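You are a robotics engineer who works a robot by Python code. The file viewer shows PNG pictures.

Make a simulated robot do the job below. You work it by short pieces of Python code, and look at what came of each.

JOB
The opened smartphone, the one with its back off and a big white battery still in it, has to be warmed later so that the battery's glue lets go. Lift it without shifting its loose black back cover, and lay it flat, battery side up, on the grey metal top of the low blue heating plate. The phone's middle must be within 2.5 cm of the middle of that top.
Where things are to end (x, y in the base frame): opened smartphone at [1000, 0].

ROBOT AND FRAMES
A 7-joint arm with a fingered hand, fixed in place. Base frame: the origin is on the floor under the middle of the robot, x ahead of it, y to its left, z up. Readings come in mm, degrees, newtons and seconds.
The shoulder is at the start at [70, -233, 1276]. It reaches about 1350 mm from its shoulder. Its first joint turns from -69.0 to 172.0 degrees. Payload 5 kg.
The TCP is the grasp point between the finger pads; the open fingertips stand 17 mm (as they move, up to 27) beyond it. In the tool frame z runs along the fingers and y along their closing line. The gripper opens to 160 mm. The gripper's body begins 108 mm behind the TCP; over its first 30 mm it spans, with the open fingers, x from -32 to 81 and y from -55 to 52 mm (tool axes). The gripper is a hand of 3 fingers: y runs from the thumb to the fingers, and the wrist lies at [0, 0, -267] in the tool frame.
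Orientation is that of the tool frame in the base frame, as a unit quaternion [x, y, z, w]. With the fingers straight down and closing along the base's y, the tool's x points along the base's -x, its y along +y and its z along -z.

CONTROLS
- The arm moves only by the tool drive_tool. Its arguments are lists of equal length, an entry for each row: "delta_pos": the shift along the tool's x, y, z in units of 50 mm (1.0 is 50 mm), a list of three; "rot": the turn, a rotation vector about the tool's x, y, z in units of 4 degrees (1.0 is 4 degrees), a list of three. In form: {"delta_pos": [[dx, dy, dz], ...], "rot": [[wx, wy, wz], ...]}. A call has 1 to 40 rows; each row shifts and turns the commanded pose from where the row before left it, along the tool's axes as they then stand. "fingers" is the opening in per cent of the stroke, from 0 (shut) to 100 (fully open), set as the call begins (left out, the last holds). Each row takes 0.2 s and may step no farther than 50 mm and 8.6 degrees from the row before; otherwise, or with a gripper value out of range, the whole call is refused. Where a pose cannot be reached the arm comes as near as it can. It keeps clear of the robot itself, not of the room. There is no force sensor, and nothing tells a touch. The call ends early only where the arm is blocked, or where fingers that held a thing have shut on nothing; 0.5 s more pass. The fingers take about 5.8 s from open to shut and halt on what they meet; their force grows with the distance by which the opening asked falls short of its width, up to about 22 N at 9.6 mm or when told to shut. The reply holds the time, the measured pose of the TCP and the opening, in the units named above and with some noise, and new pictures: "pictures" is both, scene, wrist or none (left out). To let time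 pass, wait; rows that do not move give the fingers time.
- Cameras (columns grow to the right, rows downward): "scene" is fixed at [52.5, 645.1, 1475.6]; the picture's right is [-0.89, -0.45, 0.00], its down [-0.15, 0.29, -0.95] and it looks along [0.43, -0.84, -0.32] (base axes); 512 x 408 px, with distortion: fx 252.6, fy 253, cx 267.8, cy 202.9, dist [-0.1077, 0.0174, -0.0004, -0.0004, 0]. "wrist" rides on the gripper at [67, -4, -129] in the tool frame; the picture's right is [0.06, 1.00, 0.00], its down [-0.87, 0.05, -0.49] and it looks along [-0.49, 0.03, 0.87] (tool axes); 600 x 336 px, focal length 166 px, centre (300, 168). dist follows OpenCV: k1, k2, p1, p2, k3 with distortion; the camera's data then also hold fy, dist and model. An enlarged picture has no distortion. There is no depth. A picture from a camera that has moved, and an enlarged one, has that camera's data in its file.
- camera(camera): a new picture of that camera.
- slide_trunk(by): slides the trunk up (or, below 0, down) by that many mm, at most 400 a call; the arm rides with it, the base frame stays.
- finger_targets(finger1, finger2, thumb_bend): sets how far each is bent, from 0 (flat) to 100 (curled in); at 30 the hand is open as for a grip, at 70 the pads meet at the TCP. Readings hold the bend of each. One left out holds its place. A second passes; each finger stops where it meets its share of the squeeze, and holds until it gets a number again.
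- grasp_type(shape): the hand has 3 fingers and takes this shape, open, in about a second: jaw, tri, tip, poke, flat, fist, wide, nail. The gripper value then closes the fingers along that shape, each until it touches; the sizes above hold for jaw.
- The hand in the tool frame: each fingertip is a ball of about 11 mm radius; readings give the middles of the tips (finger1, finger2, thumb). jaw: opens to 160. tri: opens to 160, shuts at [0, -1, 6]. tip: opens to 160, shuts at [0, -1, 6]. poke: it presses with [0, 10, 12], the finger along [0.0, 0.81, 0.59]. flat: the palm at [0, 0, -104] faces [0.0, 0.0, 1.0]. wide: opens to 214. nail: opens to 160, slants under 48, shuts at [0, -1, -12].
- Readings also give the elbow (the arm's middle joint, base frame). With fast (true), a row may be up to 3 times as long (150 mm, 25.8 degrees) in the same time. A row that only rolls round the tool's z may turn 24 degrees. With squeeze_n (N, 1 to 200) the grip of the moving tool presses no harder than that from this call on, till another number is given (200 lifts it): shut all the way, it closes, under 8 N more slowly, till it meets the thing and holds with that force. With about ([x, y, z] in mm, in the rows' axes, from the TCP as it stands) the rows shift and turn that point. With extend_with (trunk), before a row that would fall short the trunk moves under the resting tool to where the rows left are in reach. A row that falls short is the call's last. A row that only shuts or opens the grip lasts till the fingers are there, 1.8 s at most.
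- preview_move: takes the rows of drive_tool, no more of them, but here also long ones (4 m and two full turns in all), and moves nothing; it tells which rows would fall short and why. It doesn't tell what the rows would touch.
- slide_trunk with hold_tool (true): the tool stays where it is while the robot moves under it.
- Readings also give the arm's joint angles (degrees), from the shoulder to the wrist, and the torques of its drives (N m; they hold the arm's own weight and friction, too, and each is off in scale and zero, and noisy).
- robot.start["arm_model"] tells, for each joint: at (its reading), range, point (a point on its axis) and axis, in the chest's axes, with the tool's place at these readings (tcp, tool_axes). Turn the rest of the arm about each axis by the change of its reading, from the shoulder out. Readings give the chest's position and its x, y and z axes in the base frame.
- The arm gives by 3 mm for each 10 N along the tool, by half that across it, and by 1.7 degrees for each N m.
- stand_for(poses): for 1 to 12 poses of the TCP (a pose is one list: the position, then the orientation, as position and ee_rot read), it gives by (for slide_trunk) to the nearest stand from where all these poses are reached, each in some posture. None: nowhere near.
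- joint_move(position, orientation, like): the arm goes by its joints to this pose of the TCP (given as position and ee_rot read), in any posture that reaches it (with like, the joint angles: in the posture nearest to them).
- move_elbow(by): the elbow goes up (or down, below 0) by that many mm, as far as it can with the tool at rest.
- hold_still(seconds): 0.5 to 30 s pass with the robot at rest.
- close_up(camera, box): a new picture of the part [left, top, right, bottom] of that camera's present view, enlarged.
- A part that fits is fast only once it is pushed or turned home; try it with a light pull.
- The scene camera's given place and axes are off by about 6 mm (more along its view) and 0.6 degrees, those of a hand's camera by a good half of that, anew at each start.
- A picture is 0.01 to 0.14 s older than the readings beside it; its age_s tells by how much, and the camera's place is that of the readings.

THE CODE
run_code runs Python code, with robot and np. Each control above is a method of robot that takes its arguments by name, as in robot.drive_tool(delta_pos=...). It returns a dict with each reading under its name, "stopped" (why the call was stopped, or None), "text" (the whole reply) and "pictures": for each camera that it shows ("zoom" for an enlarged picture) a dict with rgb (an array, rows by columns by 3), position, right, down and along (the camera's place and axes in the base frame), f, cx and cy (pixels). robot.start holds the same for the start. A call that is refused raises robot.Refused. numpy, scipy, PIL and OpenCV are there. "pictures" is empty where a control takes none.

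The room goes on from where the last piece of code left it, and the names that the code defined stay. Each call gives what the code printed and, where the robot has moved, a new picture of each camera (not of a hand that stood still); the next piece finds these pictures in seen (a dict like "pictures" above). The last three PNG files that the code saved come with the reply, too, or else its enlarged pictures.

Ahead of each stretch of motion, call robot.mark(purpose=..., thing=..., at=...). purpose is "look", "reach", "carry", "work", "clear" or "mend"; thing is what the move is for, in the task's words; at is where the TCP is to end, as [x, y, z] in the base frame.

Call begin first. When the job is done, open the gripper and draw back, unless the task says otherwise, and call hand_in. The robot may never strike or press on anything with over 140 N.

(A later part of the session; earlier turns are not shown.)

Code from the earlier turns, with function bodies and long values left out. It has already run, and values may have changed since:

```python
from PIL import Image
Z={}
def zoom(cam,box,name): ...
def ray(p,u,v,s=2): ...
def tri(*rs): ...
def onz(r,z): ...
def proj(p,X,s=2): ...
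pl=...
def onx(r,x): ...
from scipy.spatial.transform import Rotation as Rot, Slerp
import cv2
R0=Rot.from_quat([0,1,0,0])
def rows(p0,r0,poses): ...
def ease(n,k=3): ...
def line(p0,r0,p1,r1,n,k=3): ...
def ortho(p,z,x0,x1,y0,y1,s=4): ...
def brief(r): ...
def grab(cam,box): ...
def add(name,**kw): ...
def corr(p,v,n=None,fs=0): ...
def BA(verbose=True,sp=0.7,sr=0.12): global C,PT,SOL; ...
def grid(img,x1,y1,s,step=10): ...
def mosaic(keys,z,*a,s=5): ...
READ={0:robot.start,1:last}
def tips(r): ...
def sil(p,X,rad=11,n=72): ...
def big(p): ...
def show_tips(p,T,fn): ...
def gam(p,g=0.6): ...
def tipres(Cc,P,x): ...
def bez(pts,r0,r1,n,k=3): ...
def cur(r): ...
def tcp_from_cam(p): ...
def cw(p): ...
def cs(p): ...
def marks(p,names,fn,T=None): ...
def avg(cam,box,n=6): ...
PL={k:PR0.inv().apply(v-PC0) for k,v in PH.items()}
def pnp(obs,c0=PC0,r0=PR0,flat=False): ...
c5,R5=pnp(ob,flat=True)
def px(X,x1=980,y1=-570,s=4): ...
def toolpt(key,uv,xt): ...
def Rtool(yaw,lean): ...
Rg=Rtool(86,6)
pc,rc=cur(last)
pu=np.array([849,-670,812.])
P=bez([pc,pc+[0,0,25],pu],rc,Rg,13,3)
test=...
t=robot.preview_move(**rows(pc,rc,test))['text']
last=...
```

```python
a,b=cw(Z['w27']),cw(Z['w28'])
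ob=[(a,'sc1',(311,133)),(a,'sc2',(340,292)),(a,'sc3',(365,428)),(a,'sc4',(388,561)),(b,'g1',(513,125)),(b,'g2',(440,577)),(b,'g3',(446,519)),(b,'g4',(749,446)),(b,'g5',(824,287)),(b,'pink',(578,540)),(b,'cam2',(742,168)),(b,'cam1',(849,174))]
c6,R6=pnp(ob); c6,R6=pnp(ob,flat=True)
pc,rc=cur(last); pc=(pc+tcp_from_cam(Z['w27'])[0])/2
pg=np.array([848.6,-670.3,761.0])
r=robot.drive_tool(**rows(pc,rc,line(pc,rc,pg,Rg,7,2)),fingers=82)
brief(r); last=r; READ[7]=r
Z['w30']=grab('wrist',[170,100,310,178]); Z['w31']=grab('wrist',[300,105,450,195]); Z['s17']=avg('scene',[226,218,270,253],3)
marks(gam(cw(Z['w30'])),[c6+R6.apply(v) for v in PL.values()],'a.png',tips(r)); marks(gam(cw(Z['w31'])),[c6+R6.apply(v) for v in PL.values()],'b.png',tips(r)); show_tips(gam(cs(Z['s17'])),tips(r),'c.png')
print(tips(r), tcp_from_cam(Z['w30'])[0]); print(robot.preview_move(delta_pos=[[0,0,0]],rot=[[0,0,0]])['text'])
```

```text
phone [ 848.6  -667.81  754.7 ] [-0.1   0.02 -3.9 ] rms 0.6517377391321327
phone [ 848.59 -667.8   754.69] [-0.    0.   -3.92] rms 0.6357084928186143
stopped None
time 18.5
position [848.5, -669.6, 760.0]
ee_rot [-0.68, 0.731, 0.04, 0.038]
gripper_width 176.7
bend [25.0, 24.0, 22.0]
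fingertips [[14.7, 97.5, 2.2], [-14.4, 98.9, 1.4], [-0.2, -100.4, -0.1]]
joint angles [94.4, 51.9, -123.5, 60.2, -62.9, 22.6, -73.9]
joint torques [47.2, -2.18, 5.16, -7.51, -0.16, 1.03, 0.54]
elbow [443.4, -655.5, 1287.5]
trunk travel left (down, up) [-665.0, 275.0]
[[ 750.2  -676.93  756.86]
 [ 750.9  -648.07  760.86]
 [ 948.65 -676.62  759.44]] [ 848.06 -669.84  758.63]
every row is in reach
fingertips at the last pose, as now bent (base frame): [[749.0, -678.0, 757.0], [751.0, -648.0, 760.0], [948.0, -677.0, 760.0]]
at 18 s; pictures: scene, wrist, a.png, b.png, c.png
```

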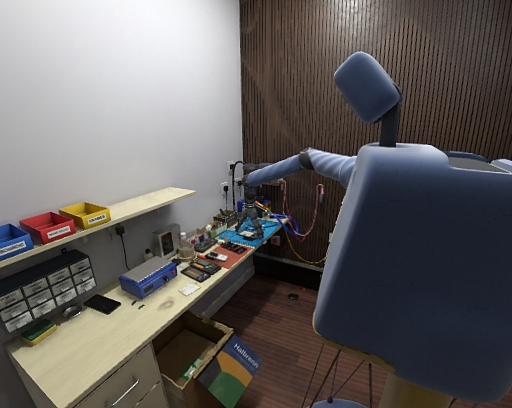

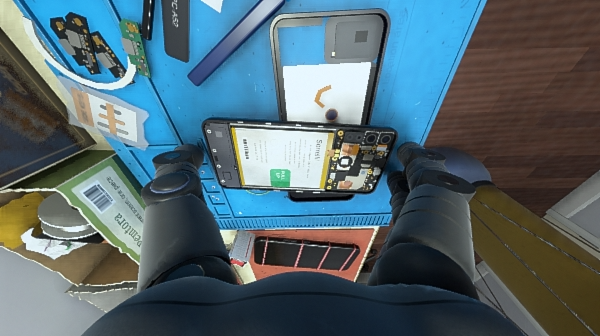

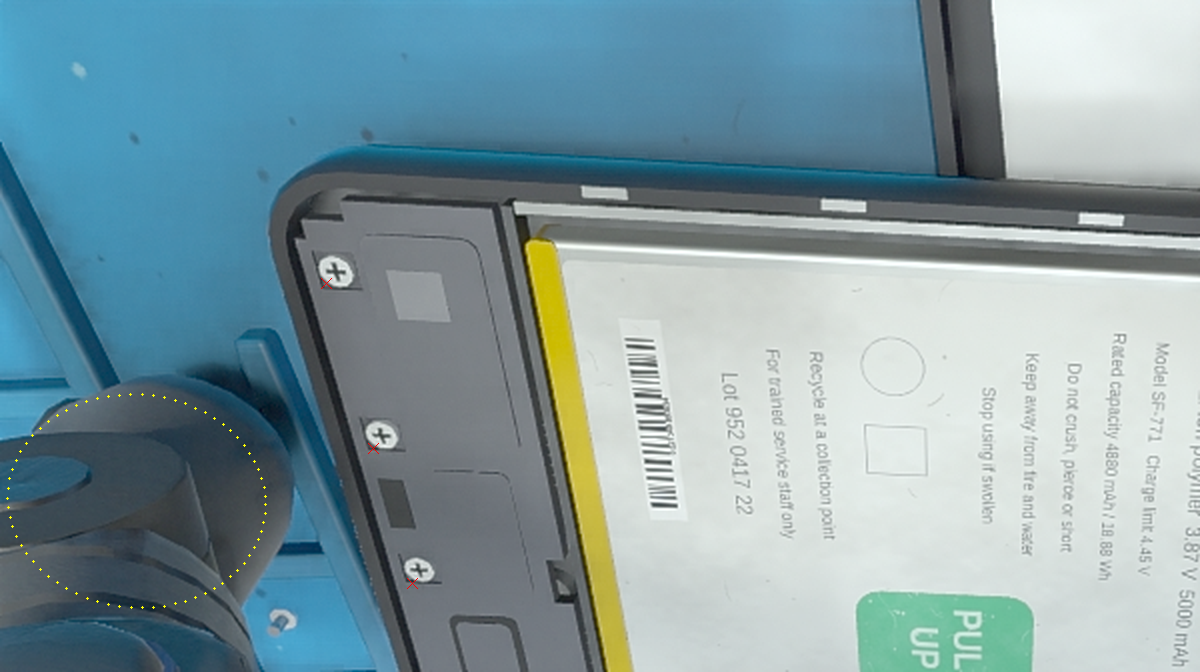

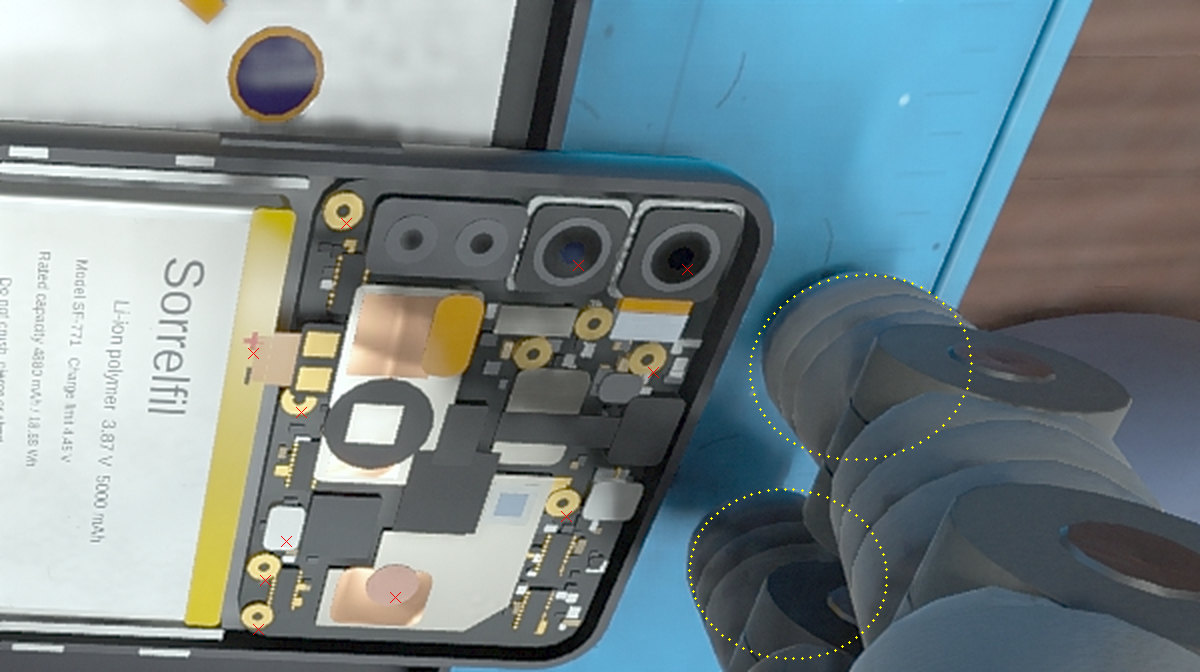

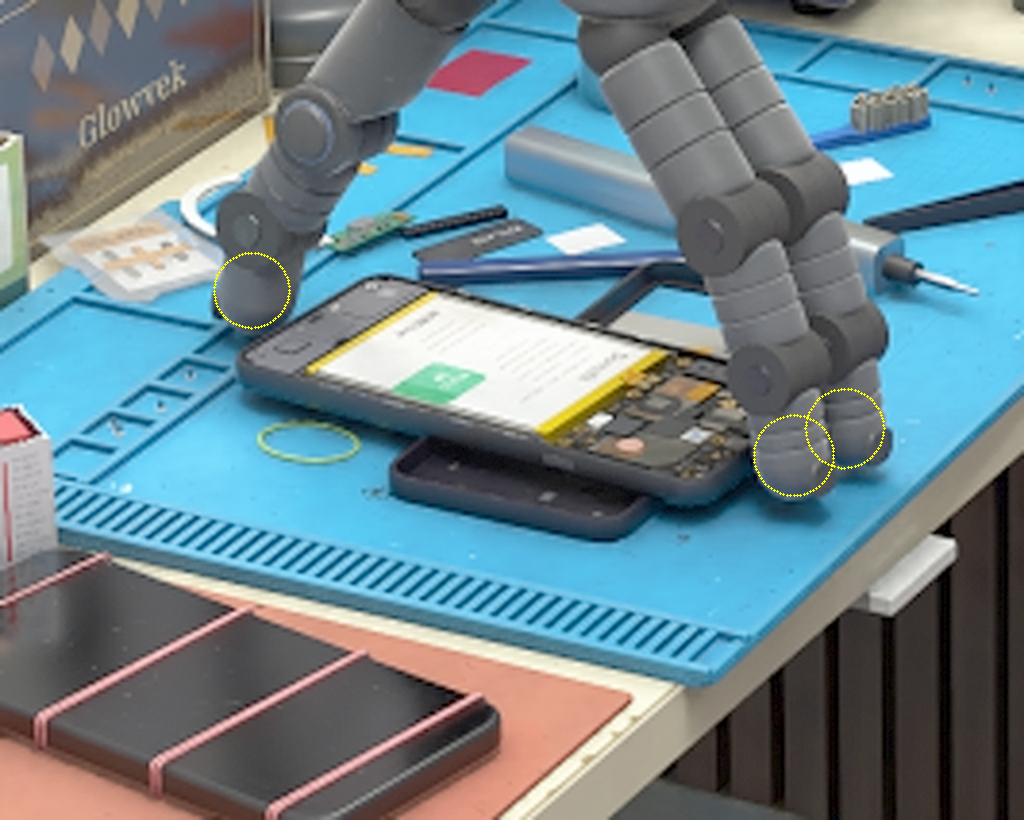

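```python
a,b=cw(Z['w30']),cw(Z['w31'])
ob7=[(a,'sc1',(335,271)),(a,'sc2',(381,434)),(a,'sc3',(419,570)),(b,'g1',(343,211)),(b,'g2',(257,615)),(b,'g3',(264,567)),(b,'g4',(563,502)),(b,'g5',(647,358)),(b,'pink',(391,583)),(b,'cam2',(573,252)),(b,'cam1',(681,259))]
c7,R7=pnp(ob7)
t,Rt=tcp_from_cam(Z['w30'])
print('tcp in phone',R7.inv().apply(t-c7),'tips in phone frame\n',R7.inv().apply(t+Rt.apply(READ[7]['fingertips'])-c7))
print((R7.inv()*Rt).as_matrix()*100)
```

```text
phone [ 848.49 -668.22  752.54] [-0.18 -0.11 -3.91] rms 0.8268339557111403
tcp in phone [-0.31 -1.67  6.09] tips in phone frame
 [[-97.91 -15.49   3.04]
 [-99.12  13.34   7.14]
 [100.09  -2.02   5.39]]
[[  -0.63 -100.     -0.75]
 [ -99.36    0.54   11.31]
 [ -11.3     0.82  -99.36]]
at 18 s; pictures: none, as the robot has not moved
```

```python
pc,rc=cur(last)
rn=Rot.from_euler('y',-0.6,degrees=True)*Rot.from_euler('x',-0.9,degrees=True)*rc
print(rn.as_matrix()*100)
r=robot.drive_tool(**rows(pc,rc,[(pc+[0.2,0,1.5],rn)]*5),fingers=70,squeeze_n=12)
brief(r); last=r; READ[8]=r
# track the phone's marks by warping the last measured view
REF=[(cw(Z['w30']),c7,R7),(cw(Z['w31']),c7,R7)]
def patch(p,c,R,v,h=4.0,s=8):
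    g=np.arange(-h,h+1e-6,1/s); A,B=np.meshgrid(g,g,indexing='ij')
    W=c+R.apply(np.stack([v[0]+A,v[1]+B,np.full_like(A,v[2])],-1).reshape(-1,3)); D=W-p['position']; zz=D@p['along']
    u=(p['cx']+p['f']*(D@p['right'])/zz-0.5).reshape(A.shape); w=(p['cy']+p['f']*(D@p['down'])/zz-0.5).reshape(A.shape)
    return cv2.remap(p['rgb'],u.astype('f4'),w.astype('f4'),cv2.INTER_LINEAR)
REL=[Rt.inv().apply(c7-t),Rt.inv()*R7]
def track(guess=None,h=9):
    pa,pb=grab('wrist',[170,100,310,185]),grab('wrist',[300,105,450,200]); t,Rt=tcp_from_cam(pa)
    c,R=guess if guess else (t+Rt.apply(REL[0]),Rt*REL[1])
    for it in range(2):
        ob=[]
        for i,(p,ks) in enumerate(((cw(pa),('sc1','sc2','sc3')),(cw(pb),('g1','g2','g3','g4','g5','pink','cam2','plus')))):
            for k in ks:
                T_=patch(*REF[i],PL[k]); S=patch(p,c,R,PL[k],h)
                m=cv2.matchTemplate(S,T_,cv2.TM_CCOEFF_NORMED); ij=np.unravel_index(m.argmax(),m.shape)
                if m.max()>0.6:
                    d=(np.array(ij)-(np.array(m.shape)-1)/2)/8; ob.append((p,k,proj(p,c+R.apply(PL[k]+[d[0],d[1],0]))-0.5))
        print(len(ob),end=' '); c,R=pnp(ob,c,R)
    print('tcp in phone',R.inv().apply(t-c),'rel rot',np.degrees(((Rt.inv()*R).inv()*REL0[1]).as_rotvec()),'tips in phone\n',R.inv().apply(t+Rt.apply(last['fingertips'])-c))
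    REL[:]=[Rt.inv().apply(c-t),Rt.inv()*R]
    Image.fromarray(np.vstack([big(gam(pa)),big(gam(pb))])).save('a.png')
    return c,R
REL0=list(REL)
c8,R8=track()
Image.fromarray(big(gam(avg('scene',[226,218,270,253],3)))).save('b.png')
```

```text
[[ -7.11 -99.74   1.16]
 [-99.29   7.19   9.46]
 [ -9.51  -0.48 -99.55]]
stopped None
time 19.8
position [849.7, -669.3, 762.3]
ee_rot [-0.683, 0.729, 0.031, 0.039]
gripper_width 154.9
bend [32.0, 32.0, 30.0]
fingertips [[14.8, 87.6, 6.1], [-14.6, 86.9, 6.1], [-0.2, -94.1, 4.1]]
joint angles [94.8, 52.6, -123.3, 61.7, -62.4, 21.0, -73.5]
joint torques [45.3, -2.47, 5.28, -6.29, -0.23, 1.05, 0.56]
elbow [439.8, -658.3, 1289.8]
trunk travel left (down, up) [-665.0, 275.0]
11 phone [ 853.38 -667.22  754.63] [-0.22  0.33 -4.14] rms 0.2989427981391256
11 phone [ 853.38 -667.22  754.63] [-0.22  0.33 -4.14] rms 0.0
tcp in phone [-3.62 -1.78  8.41] rel rot [-0.69 -1.34  0.58] tips in phone
 [[-91.03 -16.3   -0.49]
 [-90.51  12.95   2.49]
 [ 90.53  -0.71   5.79]]
at 20 s; pictures: scene, wrist, a.png, b.png
```

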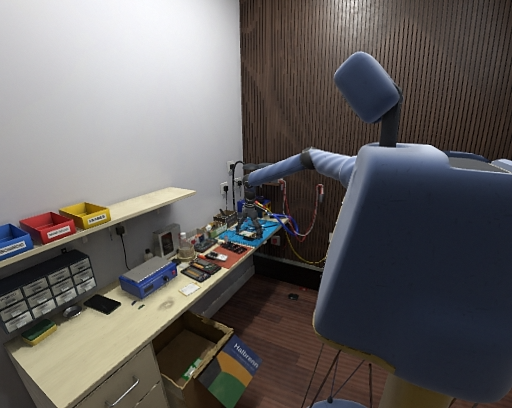

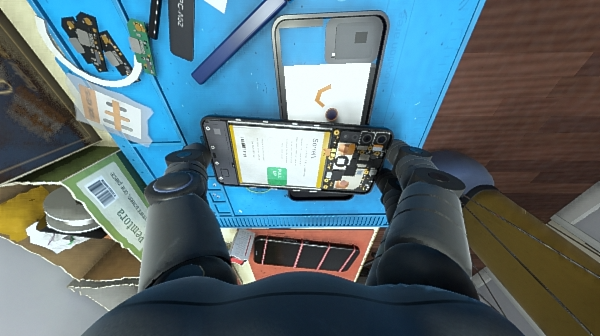

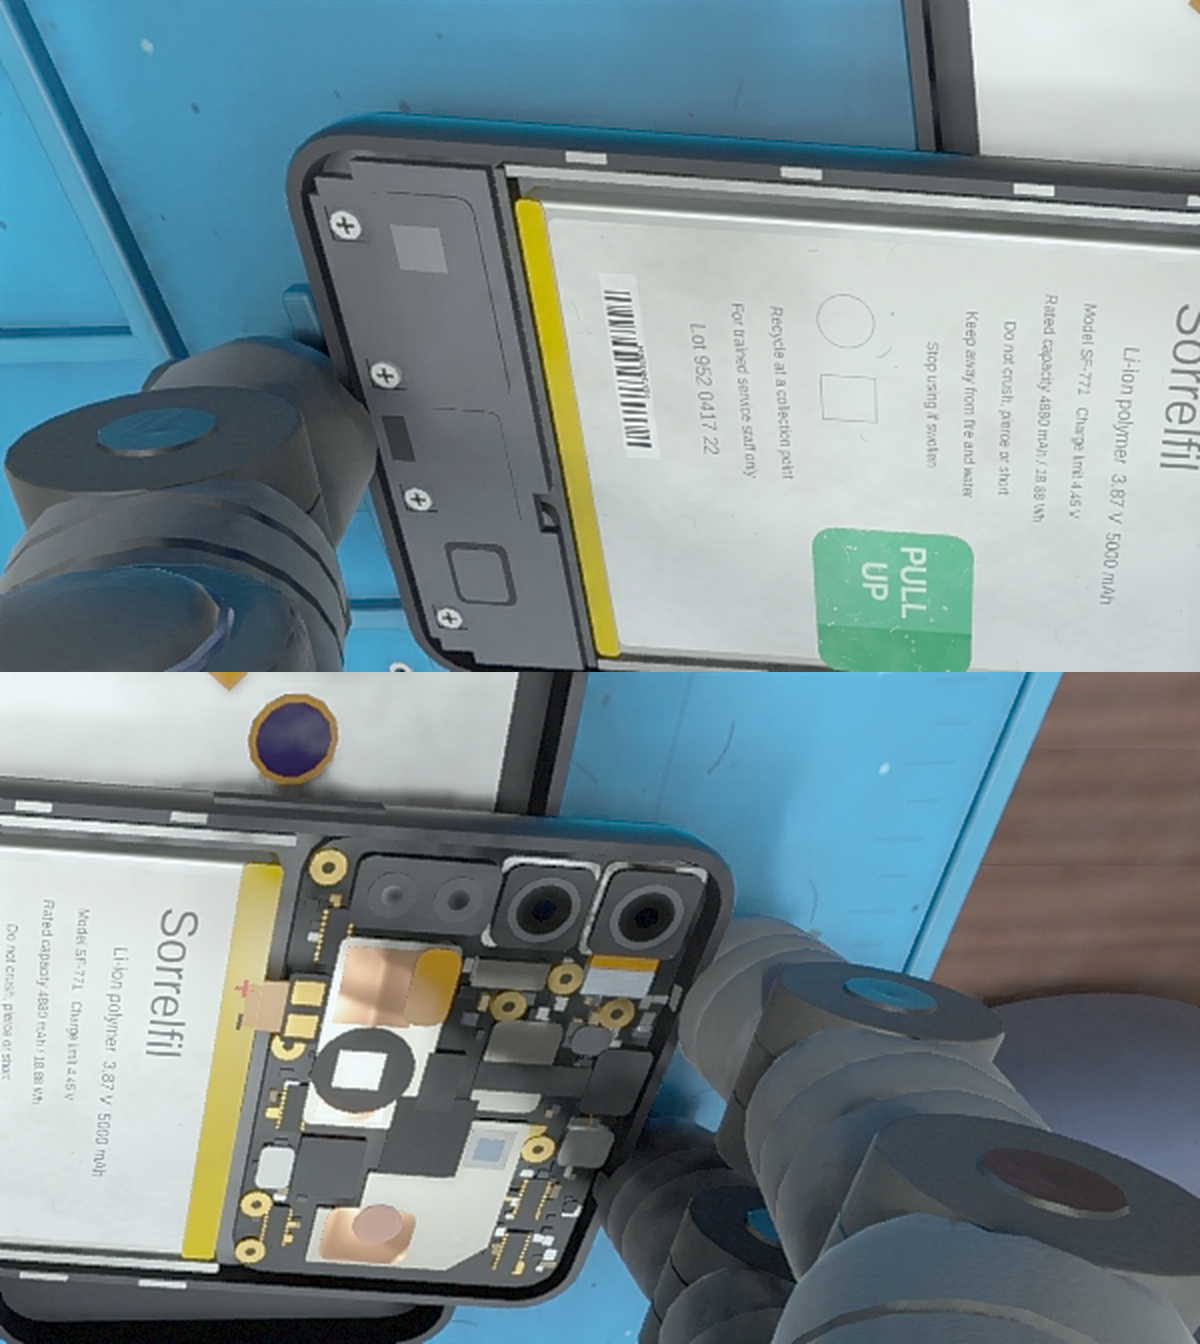

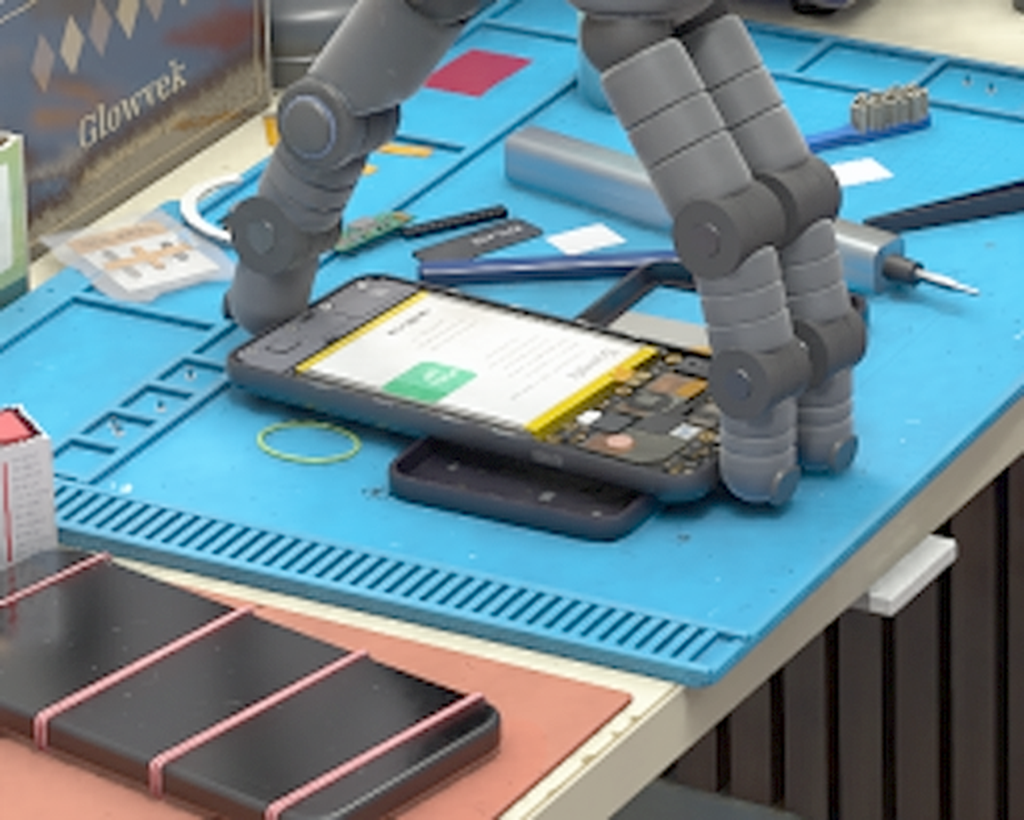

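```python
print('ridge',tri(ray(C['w15'],1016,587),ray(cw(Z['w27']),217,218),ray(cw(Z['w30']),250,340)))
REL0=list(REL)
robot.mark(purpose='carry',thing='opened smartphone',at=[987,3,846])
pc,rc=cur(last)
r=robot.drive_tool(**rows(pc,rc,[(pc+[0,0,h],rc) for h in (1.5,4,7,9)]))
brief(r); last=r; READ[9]=r
c9,R9=track()
Image.fromarray(big(gam(avg('scene',[226,218,270,253],3)))).save('b.png')
```

```text
ridge (array([ 941.38, -687.09,  744.81]), [0.48300632436553836, 0.87358979762893, 0.8128849945965184])
stopped None
time 21.0
position [849.2, -669.6, 771.4]
ee_rot [-0.683, 0.729, 0.031, 0.039]
gripper_width 154.9
bend [32.0, 32.0, 30.0]
fingertips [[14.8, 87.6, 6.1], [-14.6, 86.9, 6.1], [-0.2, -94.1, 4.1]]
joint angles [95.6, 52.9, -123.2, 62.2, -63.1, 20.9, -73.6]
joint torques [48.12, -2.68, 6.22, -7.44, -0.3, 1.03, 0.54]
elbow [432.9, -664.6, 1292.2]
trunk travel left (down, up) [-665.0, 275.0]
11 phone [ 851.15 -669.88  762.49] [-0.02  0.72 -4.05] rms 0.20984584083590704
11 phone [ 851.16 -669.88  762.5 ] [ 0.01  0.72 -4.05] rms 0.12894148127197175
tcp in phone [-3.6  -1.85  8.96] rel rot [-0.27 -0.3  -0.07] tips in phone
 [[-90.97 -16.32  -0.34]
 [-90.44  12.94   2.51]
 [ 90.56  -0.91   6.83]]
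at 21 s; pictures: scene, wrist, a.png, b.png
```

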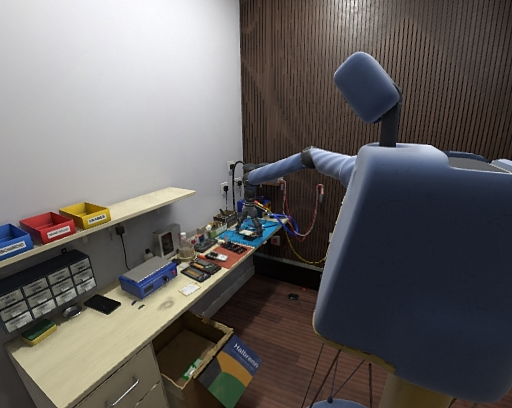

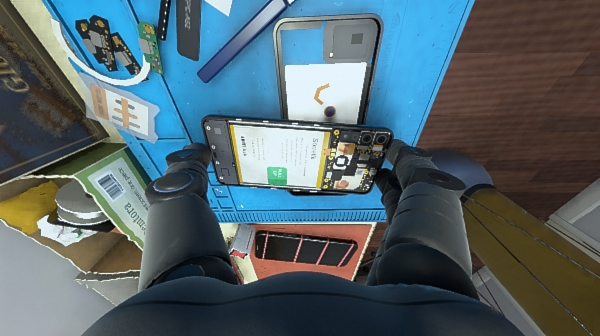

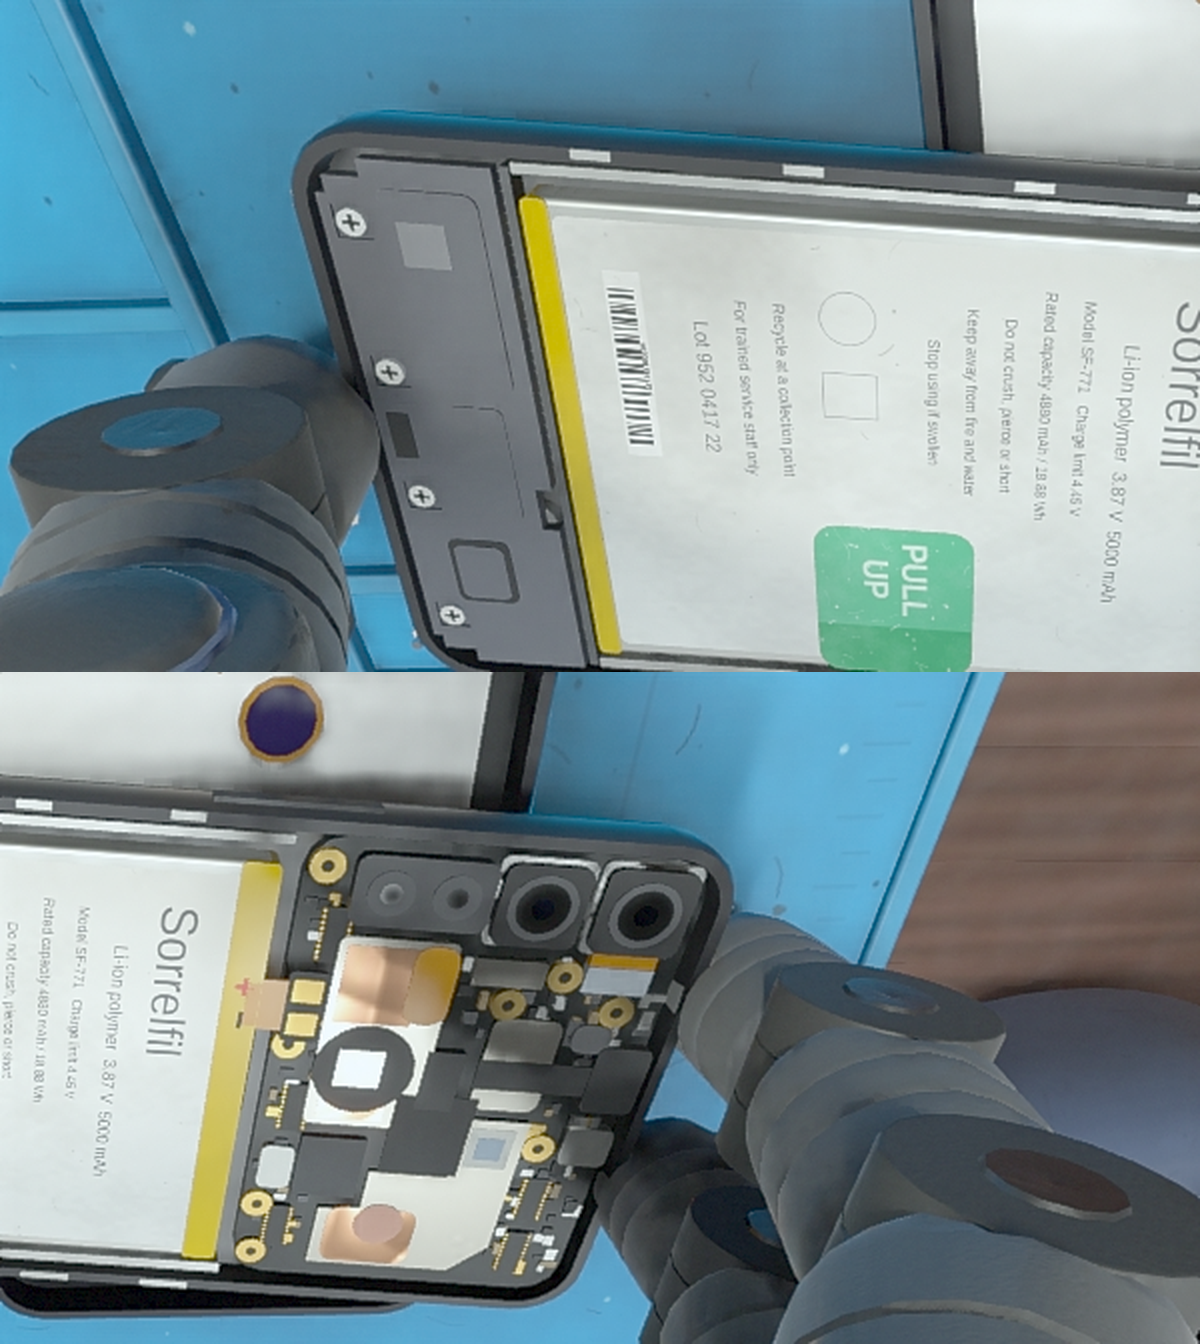

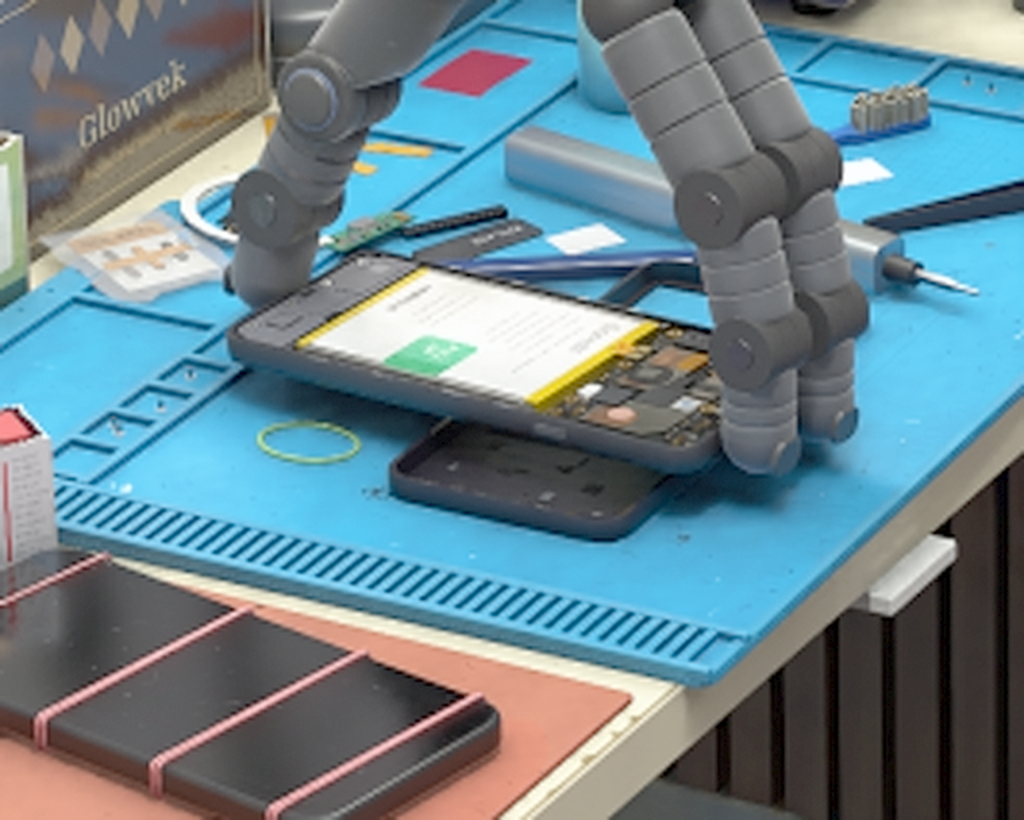

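```python
pa0=grab('wrist',[170,100,310,185])
r=robot.hold_still(seconds=2.5); last=r; brief(r)
c9,R9=track()
pa1=grab('wrist',[170,100,310,185])
def shift(p0,p1,u,v,h=30,m=14):
    A,B=big(p0),big(p1); M=cv2.matchTemplate(B[v-h-m:v+h+m,u-h-m:u+h+m],A[v-h:v+h,u-h:u+h],cv2.TM_CCOEFF_NORMED); i,j=np.unravel_index(M.argmax(),M.shape)
    f=lambda a,b,c:(a-c)/(2*(a-2*b+c))
    try: return np.array([j-m+f(*M[i,j-1:j+2]),i-m+f(*M[i-1:i+2,j]),M.max()])
    except: return np.array([j-m,i-m,M.max()])
print('screw',shift(pa0,pa1,390,372,20),shift(pa0,pa1,350,222,20),'thumb cap',shift(pa0,pa1,160,430,70))
```

```text
stopped None
time 23.5
position [849.1, -669.6, 771.2]
ee_rot [-0.683, 0.729, 0.031, 0.039]
gripper_width 154.8
bend [31.0, 32.0, 30.0]
fingertips [[14.8, 87.4, 4.8], [-15.1, 88.1, 5.3], [0.4, -93.0, 4.2]]
joint angles [95.6, 52.9, -123.2, 62.2, -63.1, 20.9, -73.6]
joint torques [47.88, -2.83, 6.6, -7.36, -0.23, 1.08, 0.54]
elbow [432.9, -664.6, 1292.2]
trunk travel left (down, up) [-665.0, 275.0]
11 phone [ 850.04 -670.02  762.4 ] [-0.64  1.18 -4.01] rms 0.2524462515293458
11 phone [ 850.04 -670.02  762.4 ] [-0.64  1.18 -4.01] rms 0.0
tcp in phone [-2.67 -1.83  8.94] rel rot [ 0.39 -0.75 -0.12] tips in phone
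 [[-89.82 -16.26   0.09]
 [-90.68  13.52   2.79]
 [ 90.41  -1.53   7.36]]
screw [11.1  -1.79  0.98] [11.11 -0.56  0.97] thumb cap [14.   -2.    0.99]
at 23 s; pictures: scene, wrist, a.png
```

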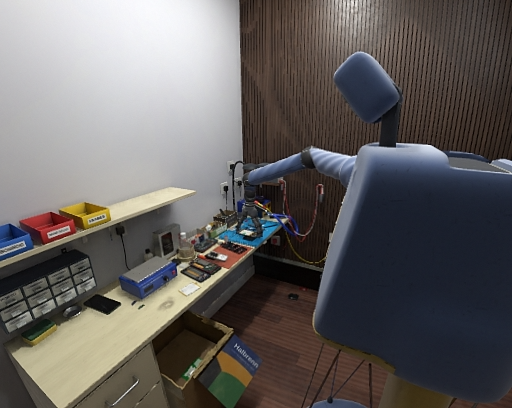

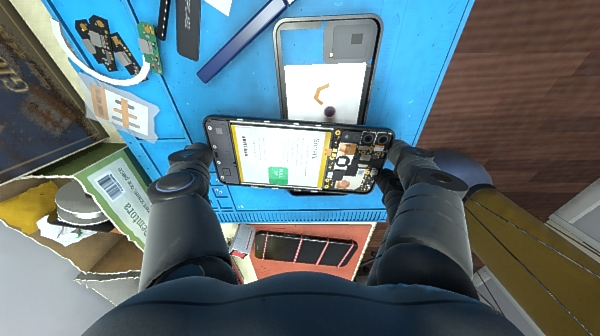

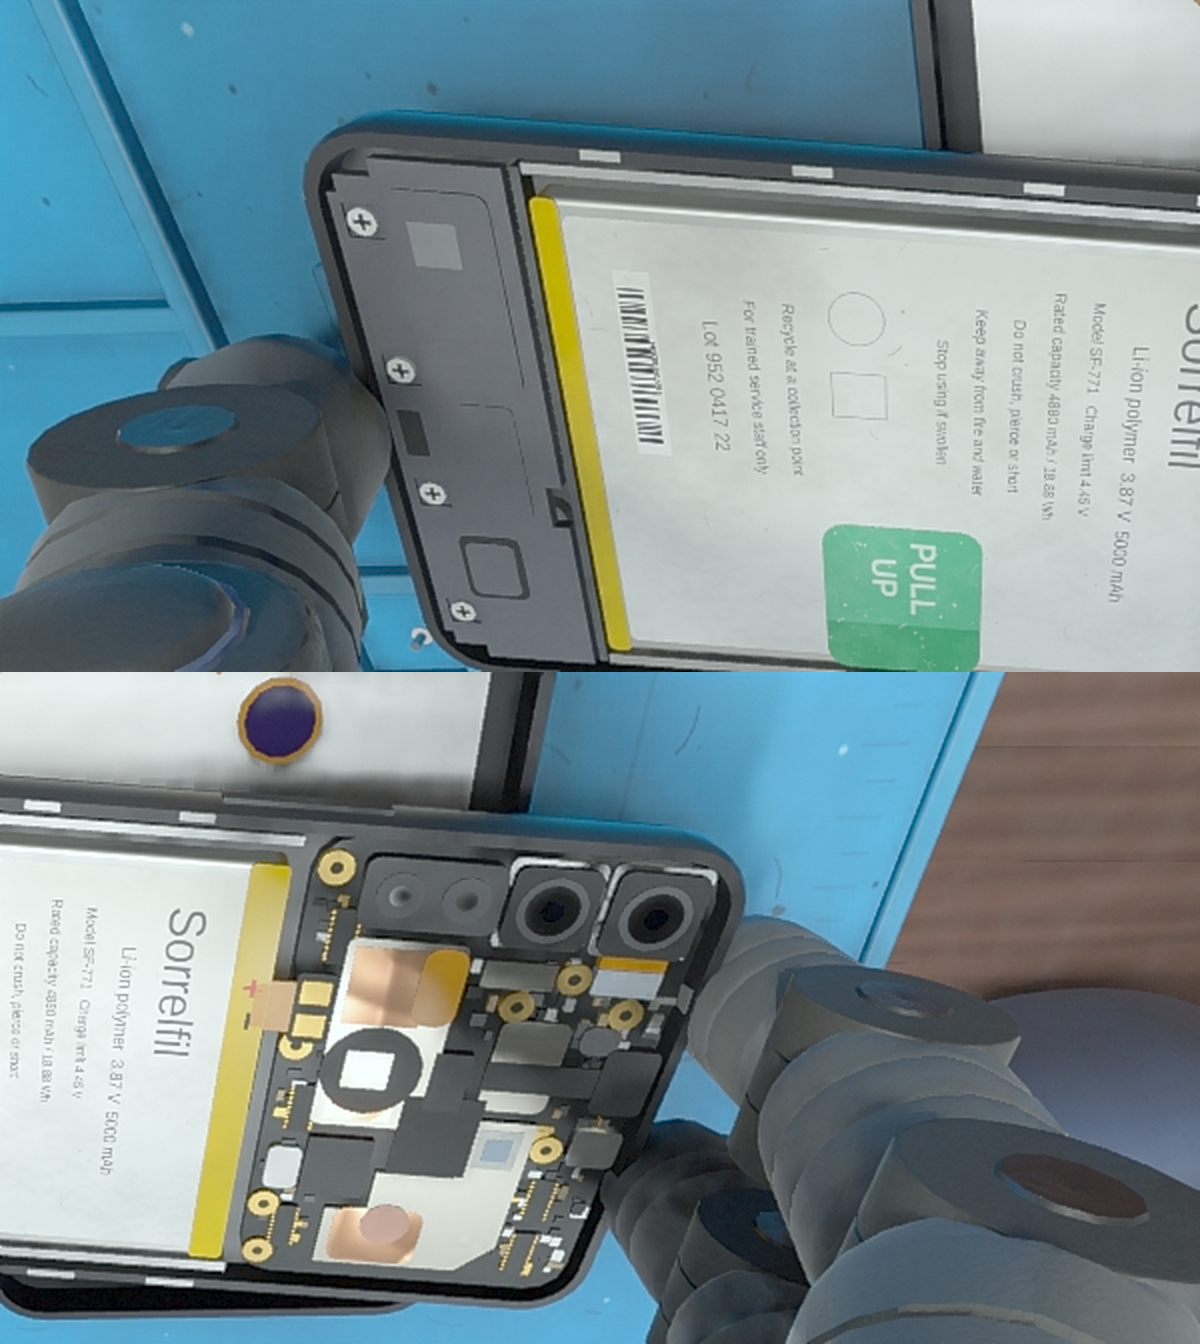

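```python
print('nail',shift(pa0,pa1,165,372,14,20),'thumb top',shift(pa0,pa1,262,345,22,20),'screw',shift(pa0,pa1,390,372,20,20),shift(pa0,pa1,422,497,20,20))
Z['s18']=grab('scene',[225,140,295,215]); p=cs(Z['s18'])
pc,rc=cur(last); W=pc+rc.apply([0,0,-267])
im=big(gam(p))
for X,rad in ((W,40),(pc+rc.apply([0,0,-185]),35)):
    for u,v in sil(p,X,rad): cv2.circle(im,(int(u),int(v)),1,(255,255,0),-1)
Image.fromarray(im).save('a.png')
# shelf
zt=739
print('table back', onz(ray(C['w2'],180,592),zt), onz(ray(C['w2'],1000,626),zt), onz(ray(C['s5'],570,493),zt))
for xw in (1177,1182):
    a=onx(ray(C['s8'],70,354),xw); b=onx(ray(C['s8'],703,172),xw); z=(a[2]+b[2])/2
    print(xw,a,b,onz(ray(C['s8'],0,533),z),onz(ray(C['s8'],942,209),z), onx(ray(C['s8'],943,236),978))
print('plate corners',[onz(ray(C['w2'],*pl[k][1]),827.2) for k in ('nearL','nearR','farR','farL')])
print('bottle top',[onx(ray(C['s7'],118,541),x) for x in (980,1020,1060)],'tape',onz(ray(C['s7'],145,755),739))
```

```text
nail [12.15 -1.02  0.99] thumb top [12.67 -1.54  0.99] screw [11.1  -1.79  0.98] [10.9  -2.61  0.96]
table back [1177.87 -158.26  739.  ] [1179.29  172.9   739.  ] [1180.08   63.8   739.  ]
1177 [1177.     42.82 1115.22] [1177.   -351.44 1116.18] [ 978.28  188.56 1115.7 ] [ 981.14 -351.83 1115.7 ] [ 978.   -347.24 1100.53]
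1182 [1182.     40.15 1113.64] [1182.   -355.85 1114.6 ] [ 982.4   186.54 1114.12] [ 985.28 -356.24 1114.12] [ 978.   -347.24 1100.53]
plate corners [array([942.47, 103.91, 827.2 ]), array([942.03, -93.76, 827.2 ]), array([1056.35,  -94.43,  827.2 ]), array([1055.72,  104.94,  827.2 ])]
bottle top [array([ 980.  , -223.05,  917.77]), array([1020.  , -260.21,  894.  ]), array([1060.  , -297.37,  870.23])] tape [1016.47 -258.82  739.  ]
at 23 s; pictures: a.png
```

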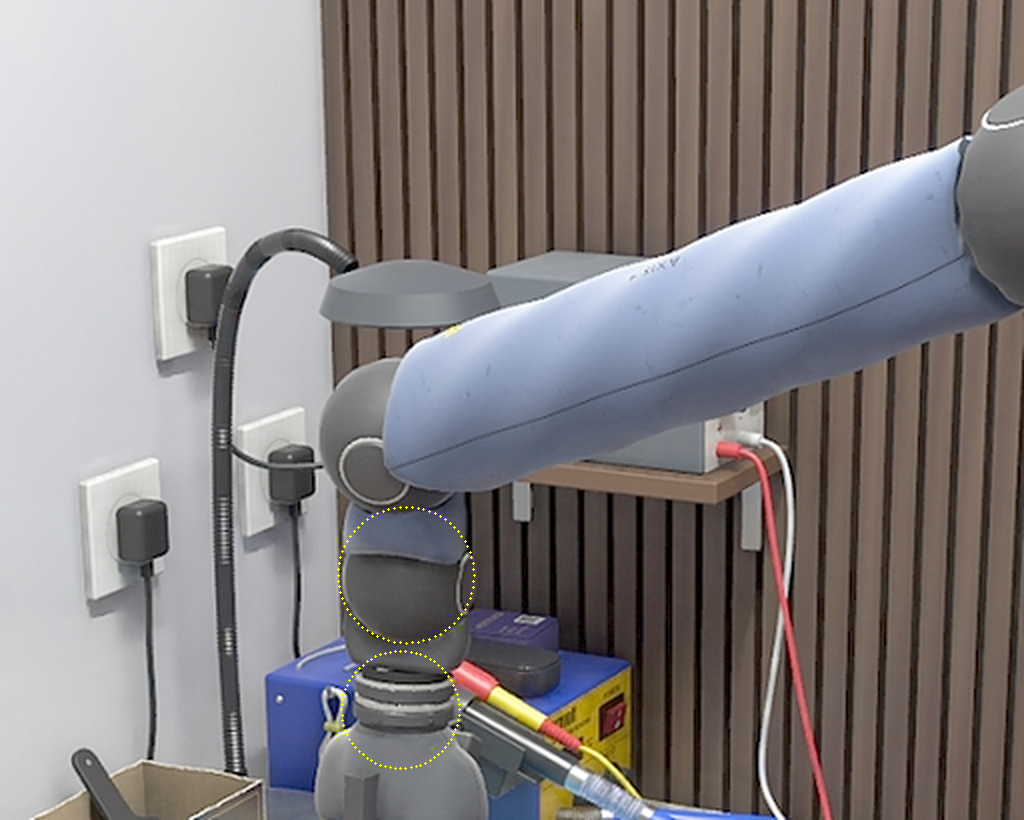

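```python
pc,rc=cur(last)
Rf=Rot.from_euler('x',0.3,degrees=True)*Rtool(0,12.5)
pf=np.array([982,6,866.])
P=bez([pc,pc+[0,0,190],[830,-420,880],[815,6,875],[950,6,895],pf],rc,Rf,29,6)
sl=Slerp([0,1],Rot.concatenate([rc,Rf])); n=len(P)
sm=lambda t:(lambda u:u*u*(3-2*u))(min(1,max(0,t)))
P=[(p,sl(sm((i-1)/(n-7)))) for i,(p,_) in enumerate(P)]
for p,R in P[::2]: print(p,'wrist',p+R.apply([0,0,-267]),'thumb',p+R.apply([0,-105,17]))
rw=rows(pc,rc,P); print(np.abs(np.linalg.norm(rw['delta_pos'],axis=1)).max()*50,np.linalg.norm(rw['rot'],axis=1).max()*4)
t=robot.preview_move(**rw)['text']; print(t)
ok=t.startswith('every') and max((p+R.apply([0,0,-267]))[0] for p,R in P)<926
print(ok)
```

```text
[ 849.09 -669.51  776.72] wrist [ 845.22 -695.79 1042.4 ] thumb [ 954.11 -674.71  760.65]
[ 848.83 -665.92  804.04] wrist [ 844.58 -692.33 1069.69] thumb [ 953.8  -672.06  788.02]
[ 847.23 -641.52  846.49] wrist [ 840.16 -668.73 1112.  ] thumb [ 951.62 -654.63  830.82]
[ 844.28 -583.2   876.4 ] wrist [ 832.02 -611.38 1141.62] thumb [ 946.43 -608.73  861.29]
[ 842.33 -518.06  887.9 ] wrist [ 823.01 -546.55 1152.68] thumb [ 939.17 -559.6   873.36]
[ 841.86 -451.95  891.97] wrist [ 814.38 -479.35 1156.14] thumb [ 929.33 -510.79  877.78]
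[ 843.12 -385.72  892.6 ] wrist [ 807.31 -410.25 1156.05] thumb [ 917.13 -460.79  878.44]
[ 846.46 -319.57  891.52] wrist [ 803.08 -339.61 1154.21] thumb [ 904.03 -407.83  877.02]
[ 852.41 -253.62  889.63] wrist [ 802.92 -268.16 1151.59] thumb [ 892.54 -350.96  874.48]
[ 861.86 -188.1   887.44] wrist [ 808.04 -197.08 1148.81] thumb [ 885.91 -290.48  871.51]
[ 876.38 -123.52  885.29] wrist [ 819.94 -127.91 1146.22] thumb [ 887.97 -227.93  868.64]
[899.21 -61.45 883.19] wrist [ 841.57  -63.18 1143.89] thumb [ 903.83 -166.34  866.1 ]
[934.14 -12.34 880.18] wrist [ 876.35  -13.71 1140.84] thumb [ 937.82 -117.26  863.03]
[967.53   4.85 873.68] wrist [ 909.74    3.48 1134.35] thumb [ 971.21 -100.06  856.54]
[982.   6. 866.] wrist [ 924.21    4.64 1126.67] thumb [985.68 -98.91 848.85]
33.12483986400325 5.878348434947044
every row is in reach
fingertips at the last pose, as now bent (base frame): [[969.0, 94.0, 853.0], [999.0, 93.0, 859.0], [983.0, -87.0, 858.0]]
True
at 23 s; pictures: scene, wrist
```

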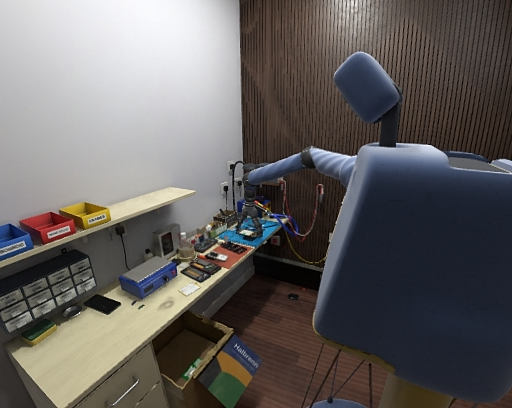

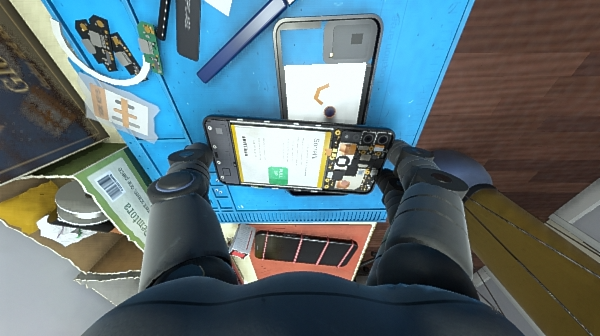

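```python
pf=np.array([976,6,867.])
P=bez([pc,pc+[0,0,190],[830,-420,880],[815,6,875],[945,6,895],pf],rc,Rf,29,6)
P=[(p,sl(sm((i-1)/(n-7)))) for i,(p,_) in enumerate(P)]
robot.mark(purpose='carry',thing='opened smartphone',at=[984,6,848])
r=robot.drive_tool(**rows(pc,rc,P))
brief(r); last=r; READ[10]=r
c10,R10=track()
zoom('wrist',[190,150,400,240],'w32')
Z['s19']=zoom('scene',[105,170,215,305],'s19')
```

```text
stopped None
time 29.6
position [977.1, 6.3, 863.3]
ee_rot [0.0, 0.994, -0.001, 0.109]
gripper_width 154.9
bend [32.0, 32.0, 30.0]
fingertips [[14.8, 87.4, 4.8], [-14.3, 87.2, 5.6], [-0.1, -93.5, 3.7]]
joint angles [93.4, 12.0, -104.1, 68.4, -71.9, -2.9, 57.1]
joint torques [61.44, 1.82, 8.7, -5.13, 0.07, 0.44, 0.54]
elbow [624.1, -315.0, 1299.3]
trunk travel left (down, up) [-665.0, 275.0]
11 phone [978.02   2.59 854.75] [  5.98   1.55 -90.07] rms 0.3072124675875952
11 phone [978.04   2.62 854.73] [  5.99   1.48 -90.13] rms 0.24620088312351152
tcp in phone [-3.4  -1.89  9.1 ] rel rot [ 0.7  -0.68 -0.05] tips in phone
 [[-90.54 -16.37   0.28]
 [-90.52  12.63   2.79]
 [ 90.16  -1.02   7.97]]
w32 {'position': array([882.2,   2. , 975.6]), 'right': array([-0.06,  1.  , -0.02]), 'down': array([0.74, 0.06, 0.67]), 'along': array([ 0.67,  0.03, -0.74]), 'f': 475.3, 'cx': 314.3, 'cy': 90.9, 'age_s': 0.025, 'rgb': (336, 600, 3)}
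s19 {'position': array([  52.5,  645.1, 1475.6]), 'right': array([-0.89, -0.45,  0.  ]), 'down': array([-0.15,  0.29, -0.95]), 'along': array([ 0.43, -0.84, -0.32]), 'f': 722.1, 'cx': 580.1, 'cy': 98.2, 'age_s': 0.025, 'rgb': (410, 512, 3)}
at 30 s; pictures: scene, wrist, a.png, w32.png, s19.png
```

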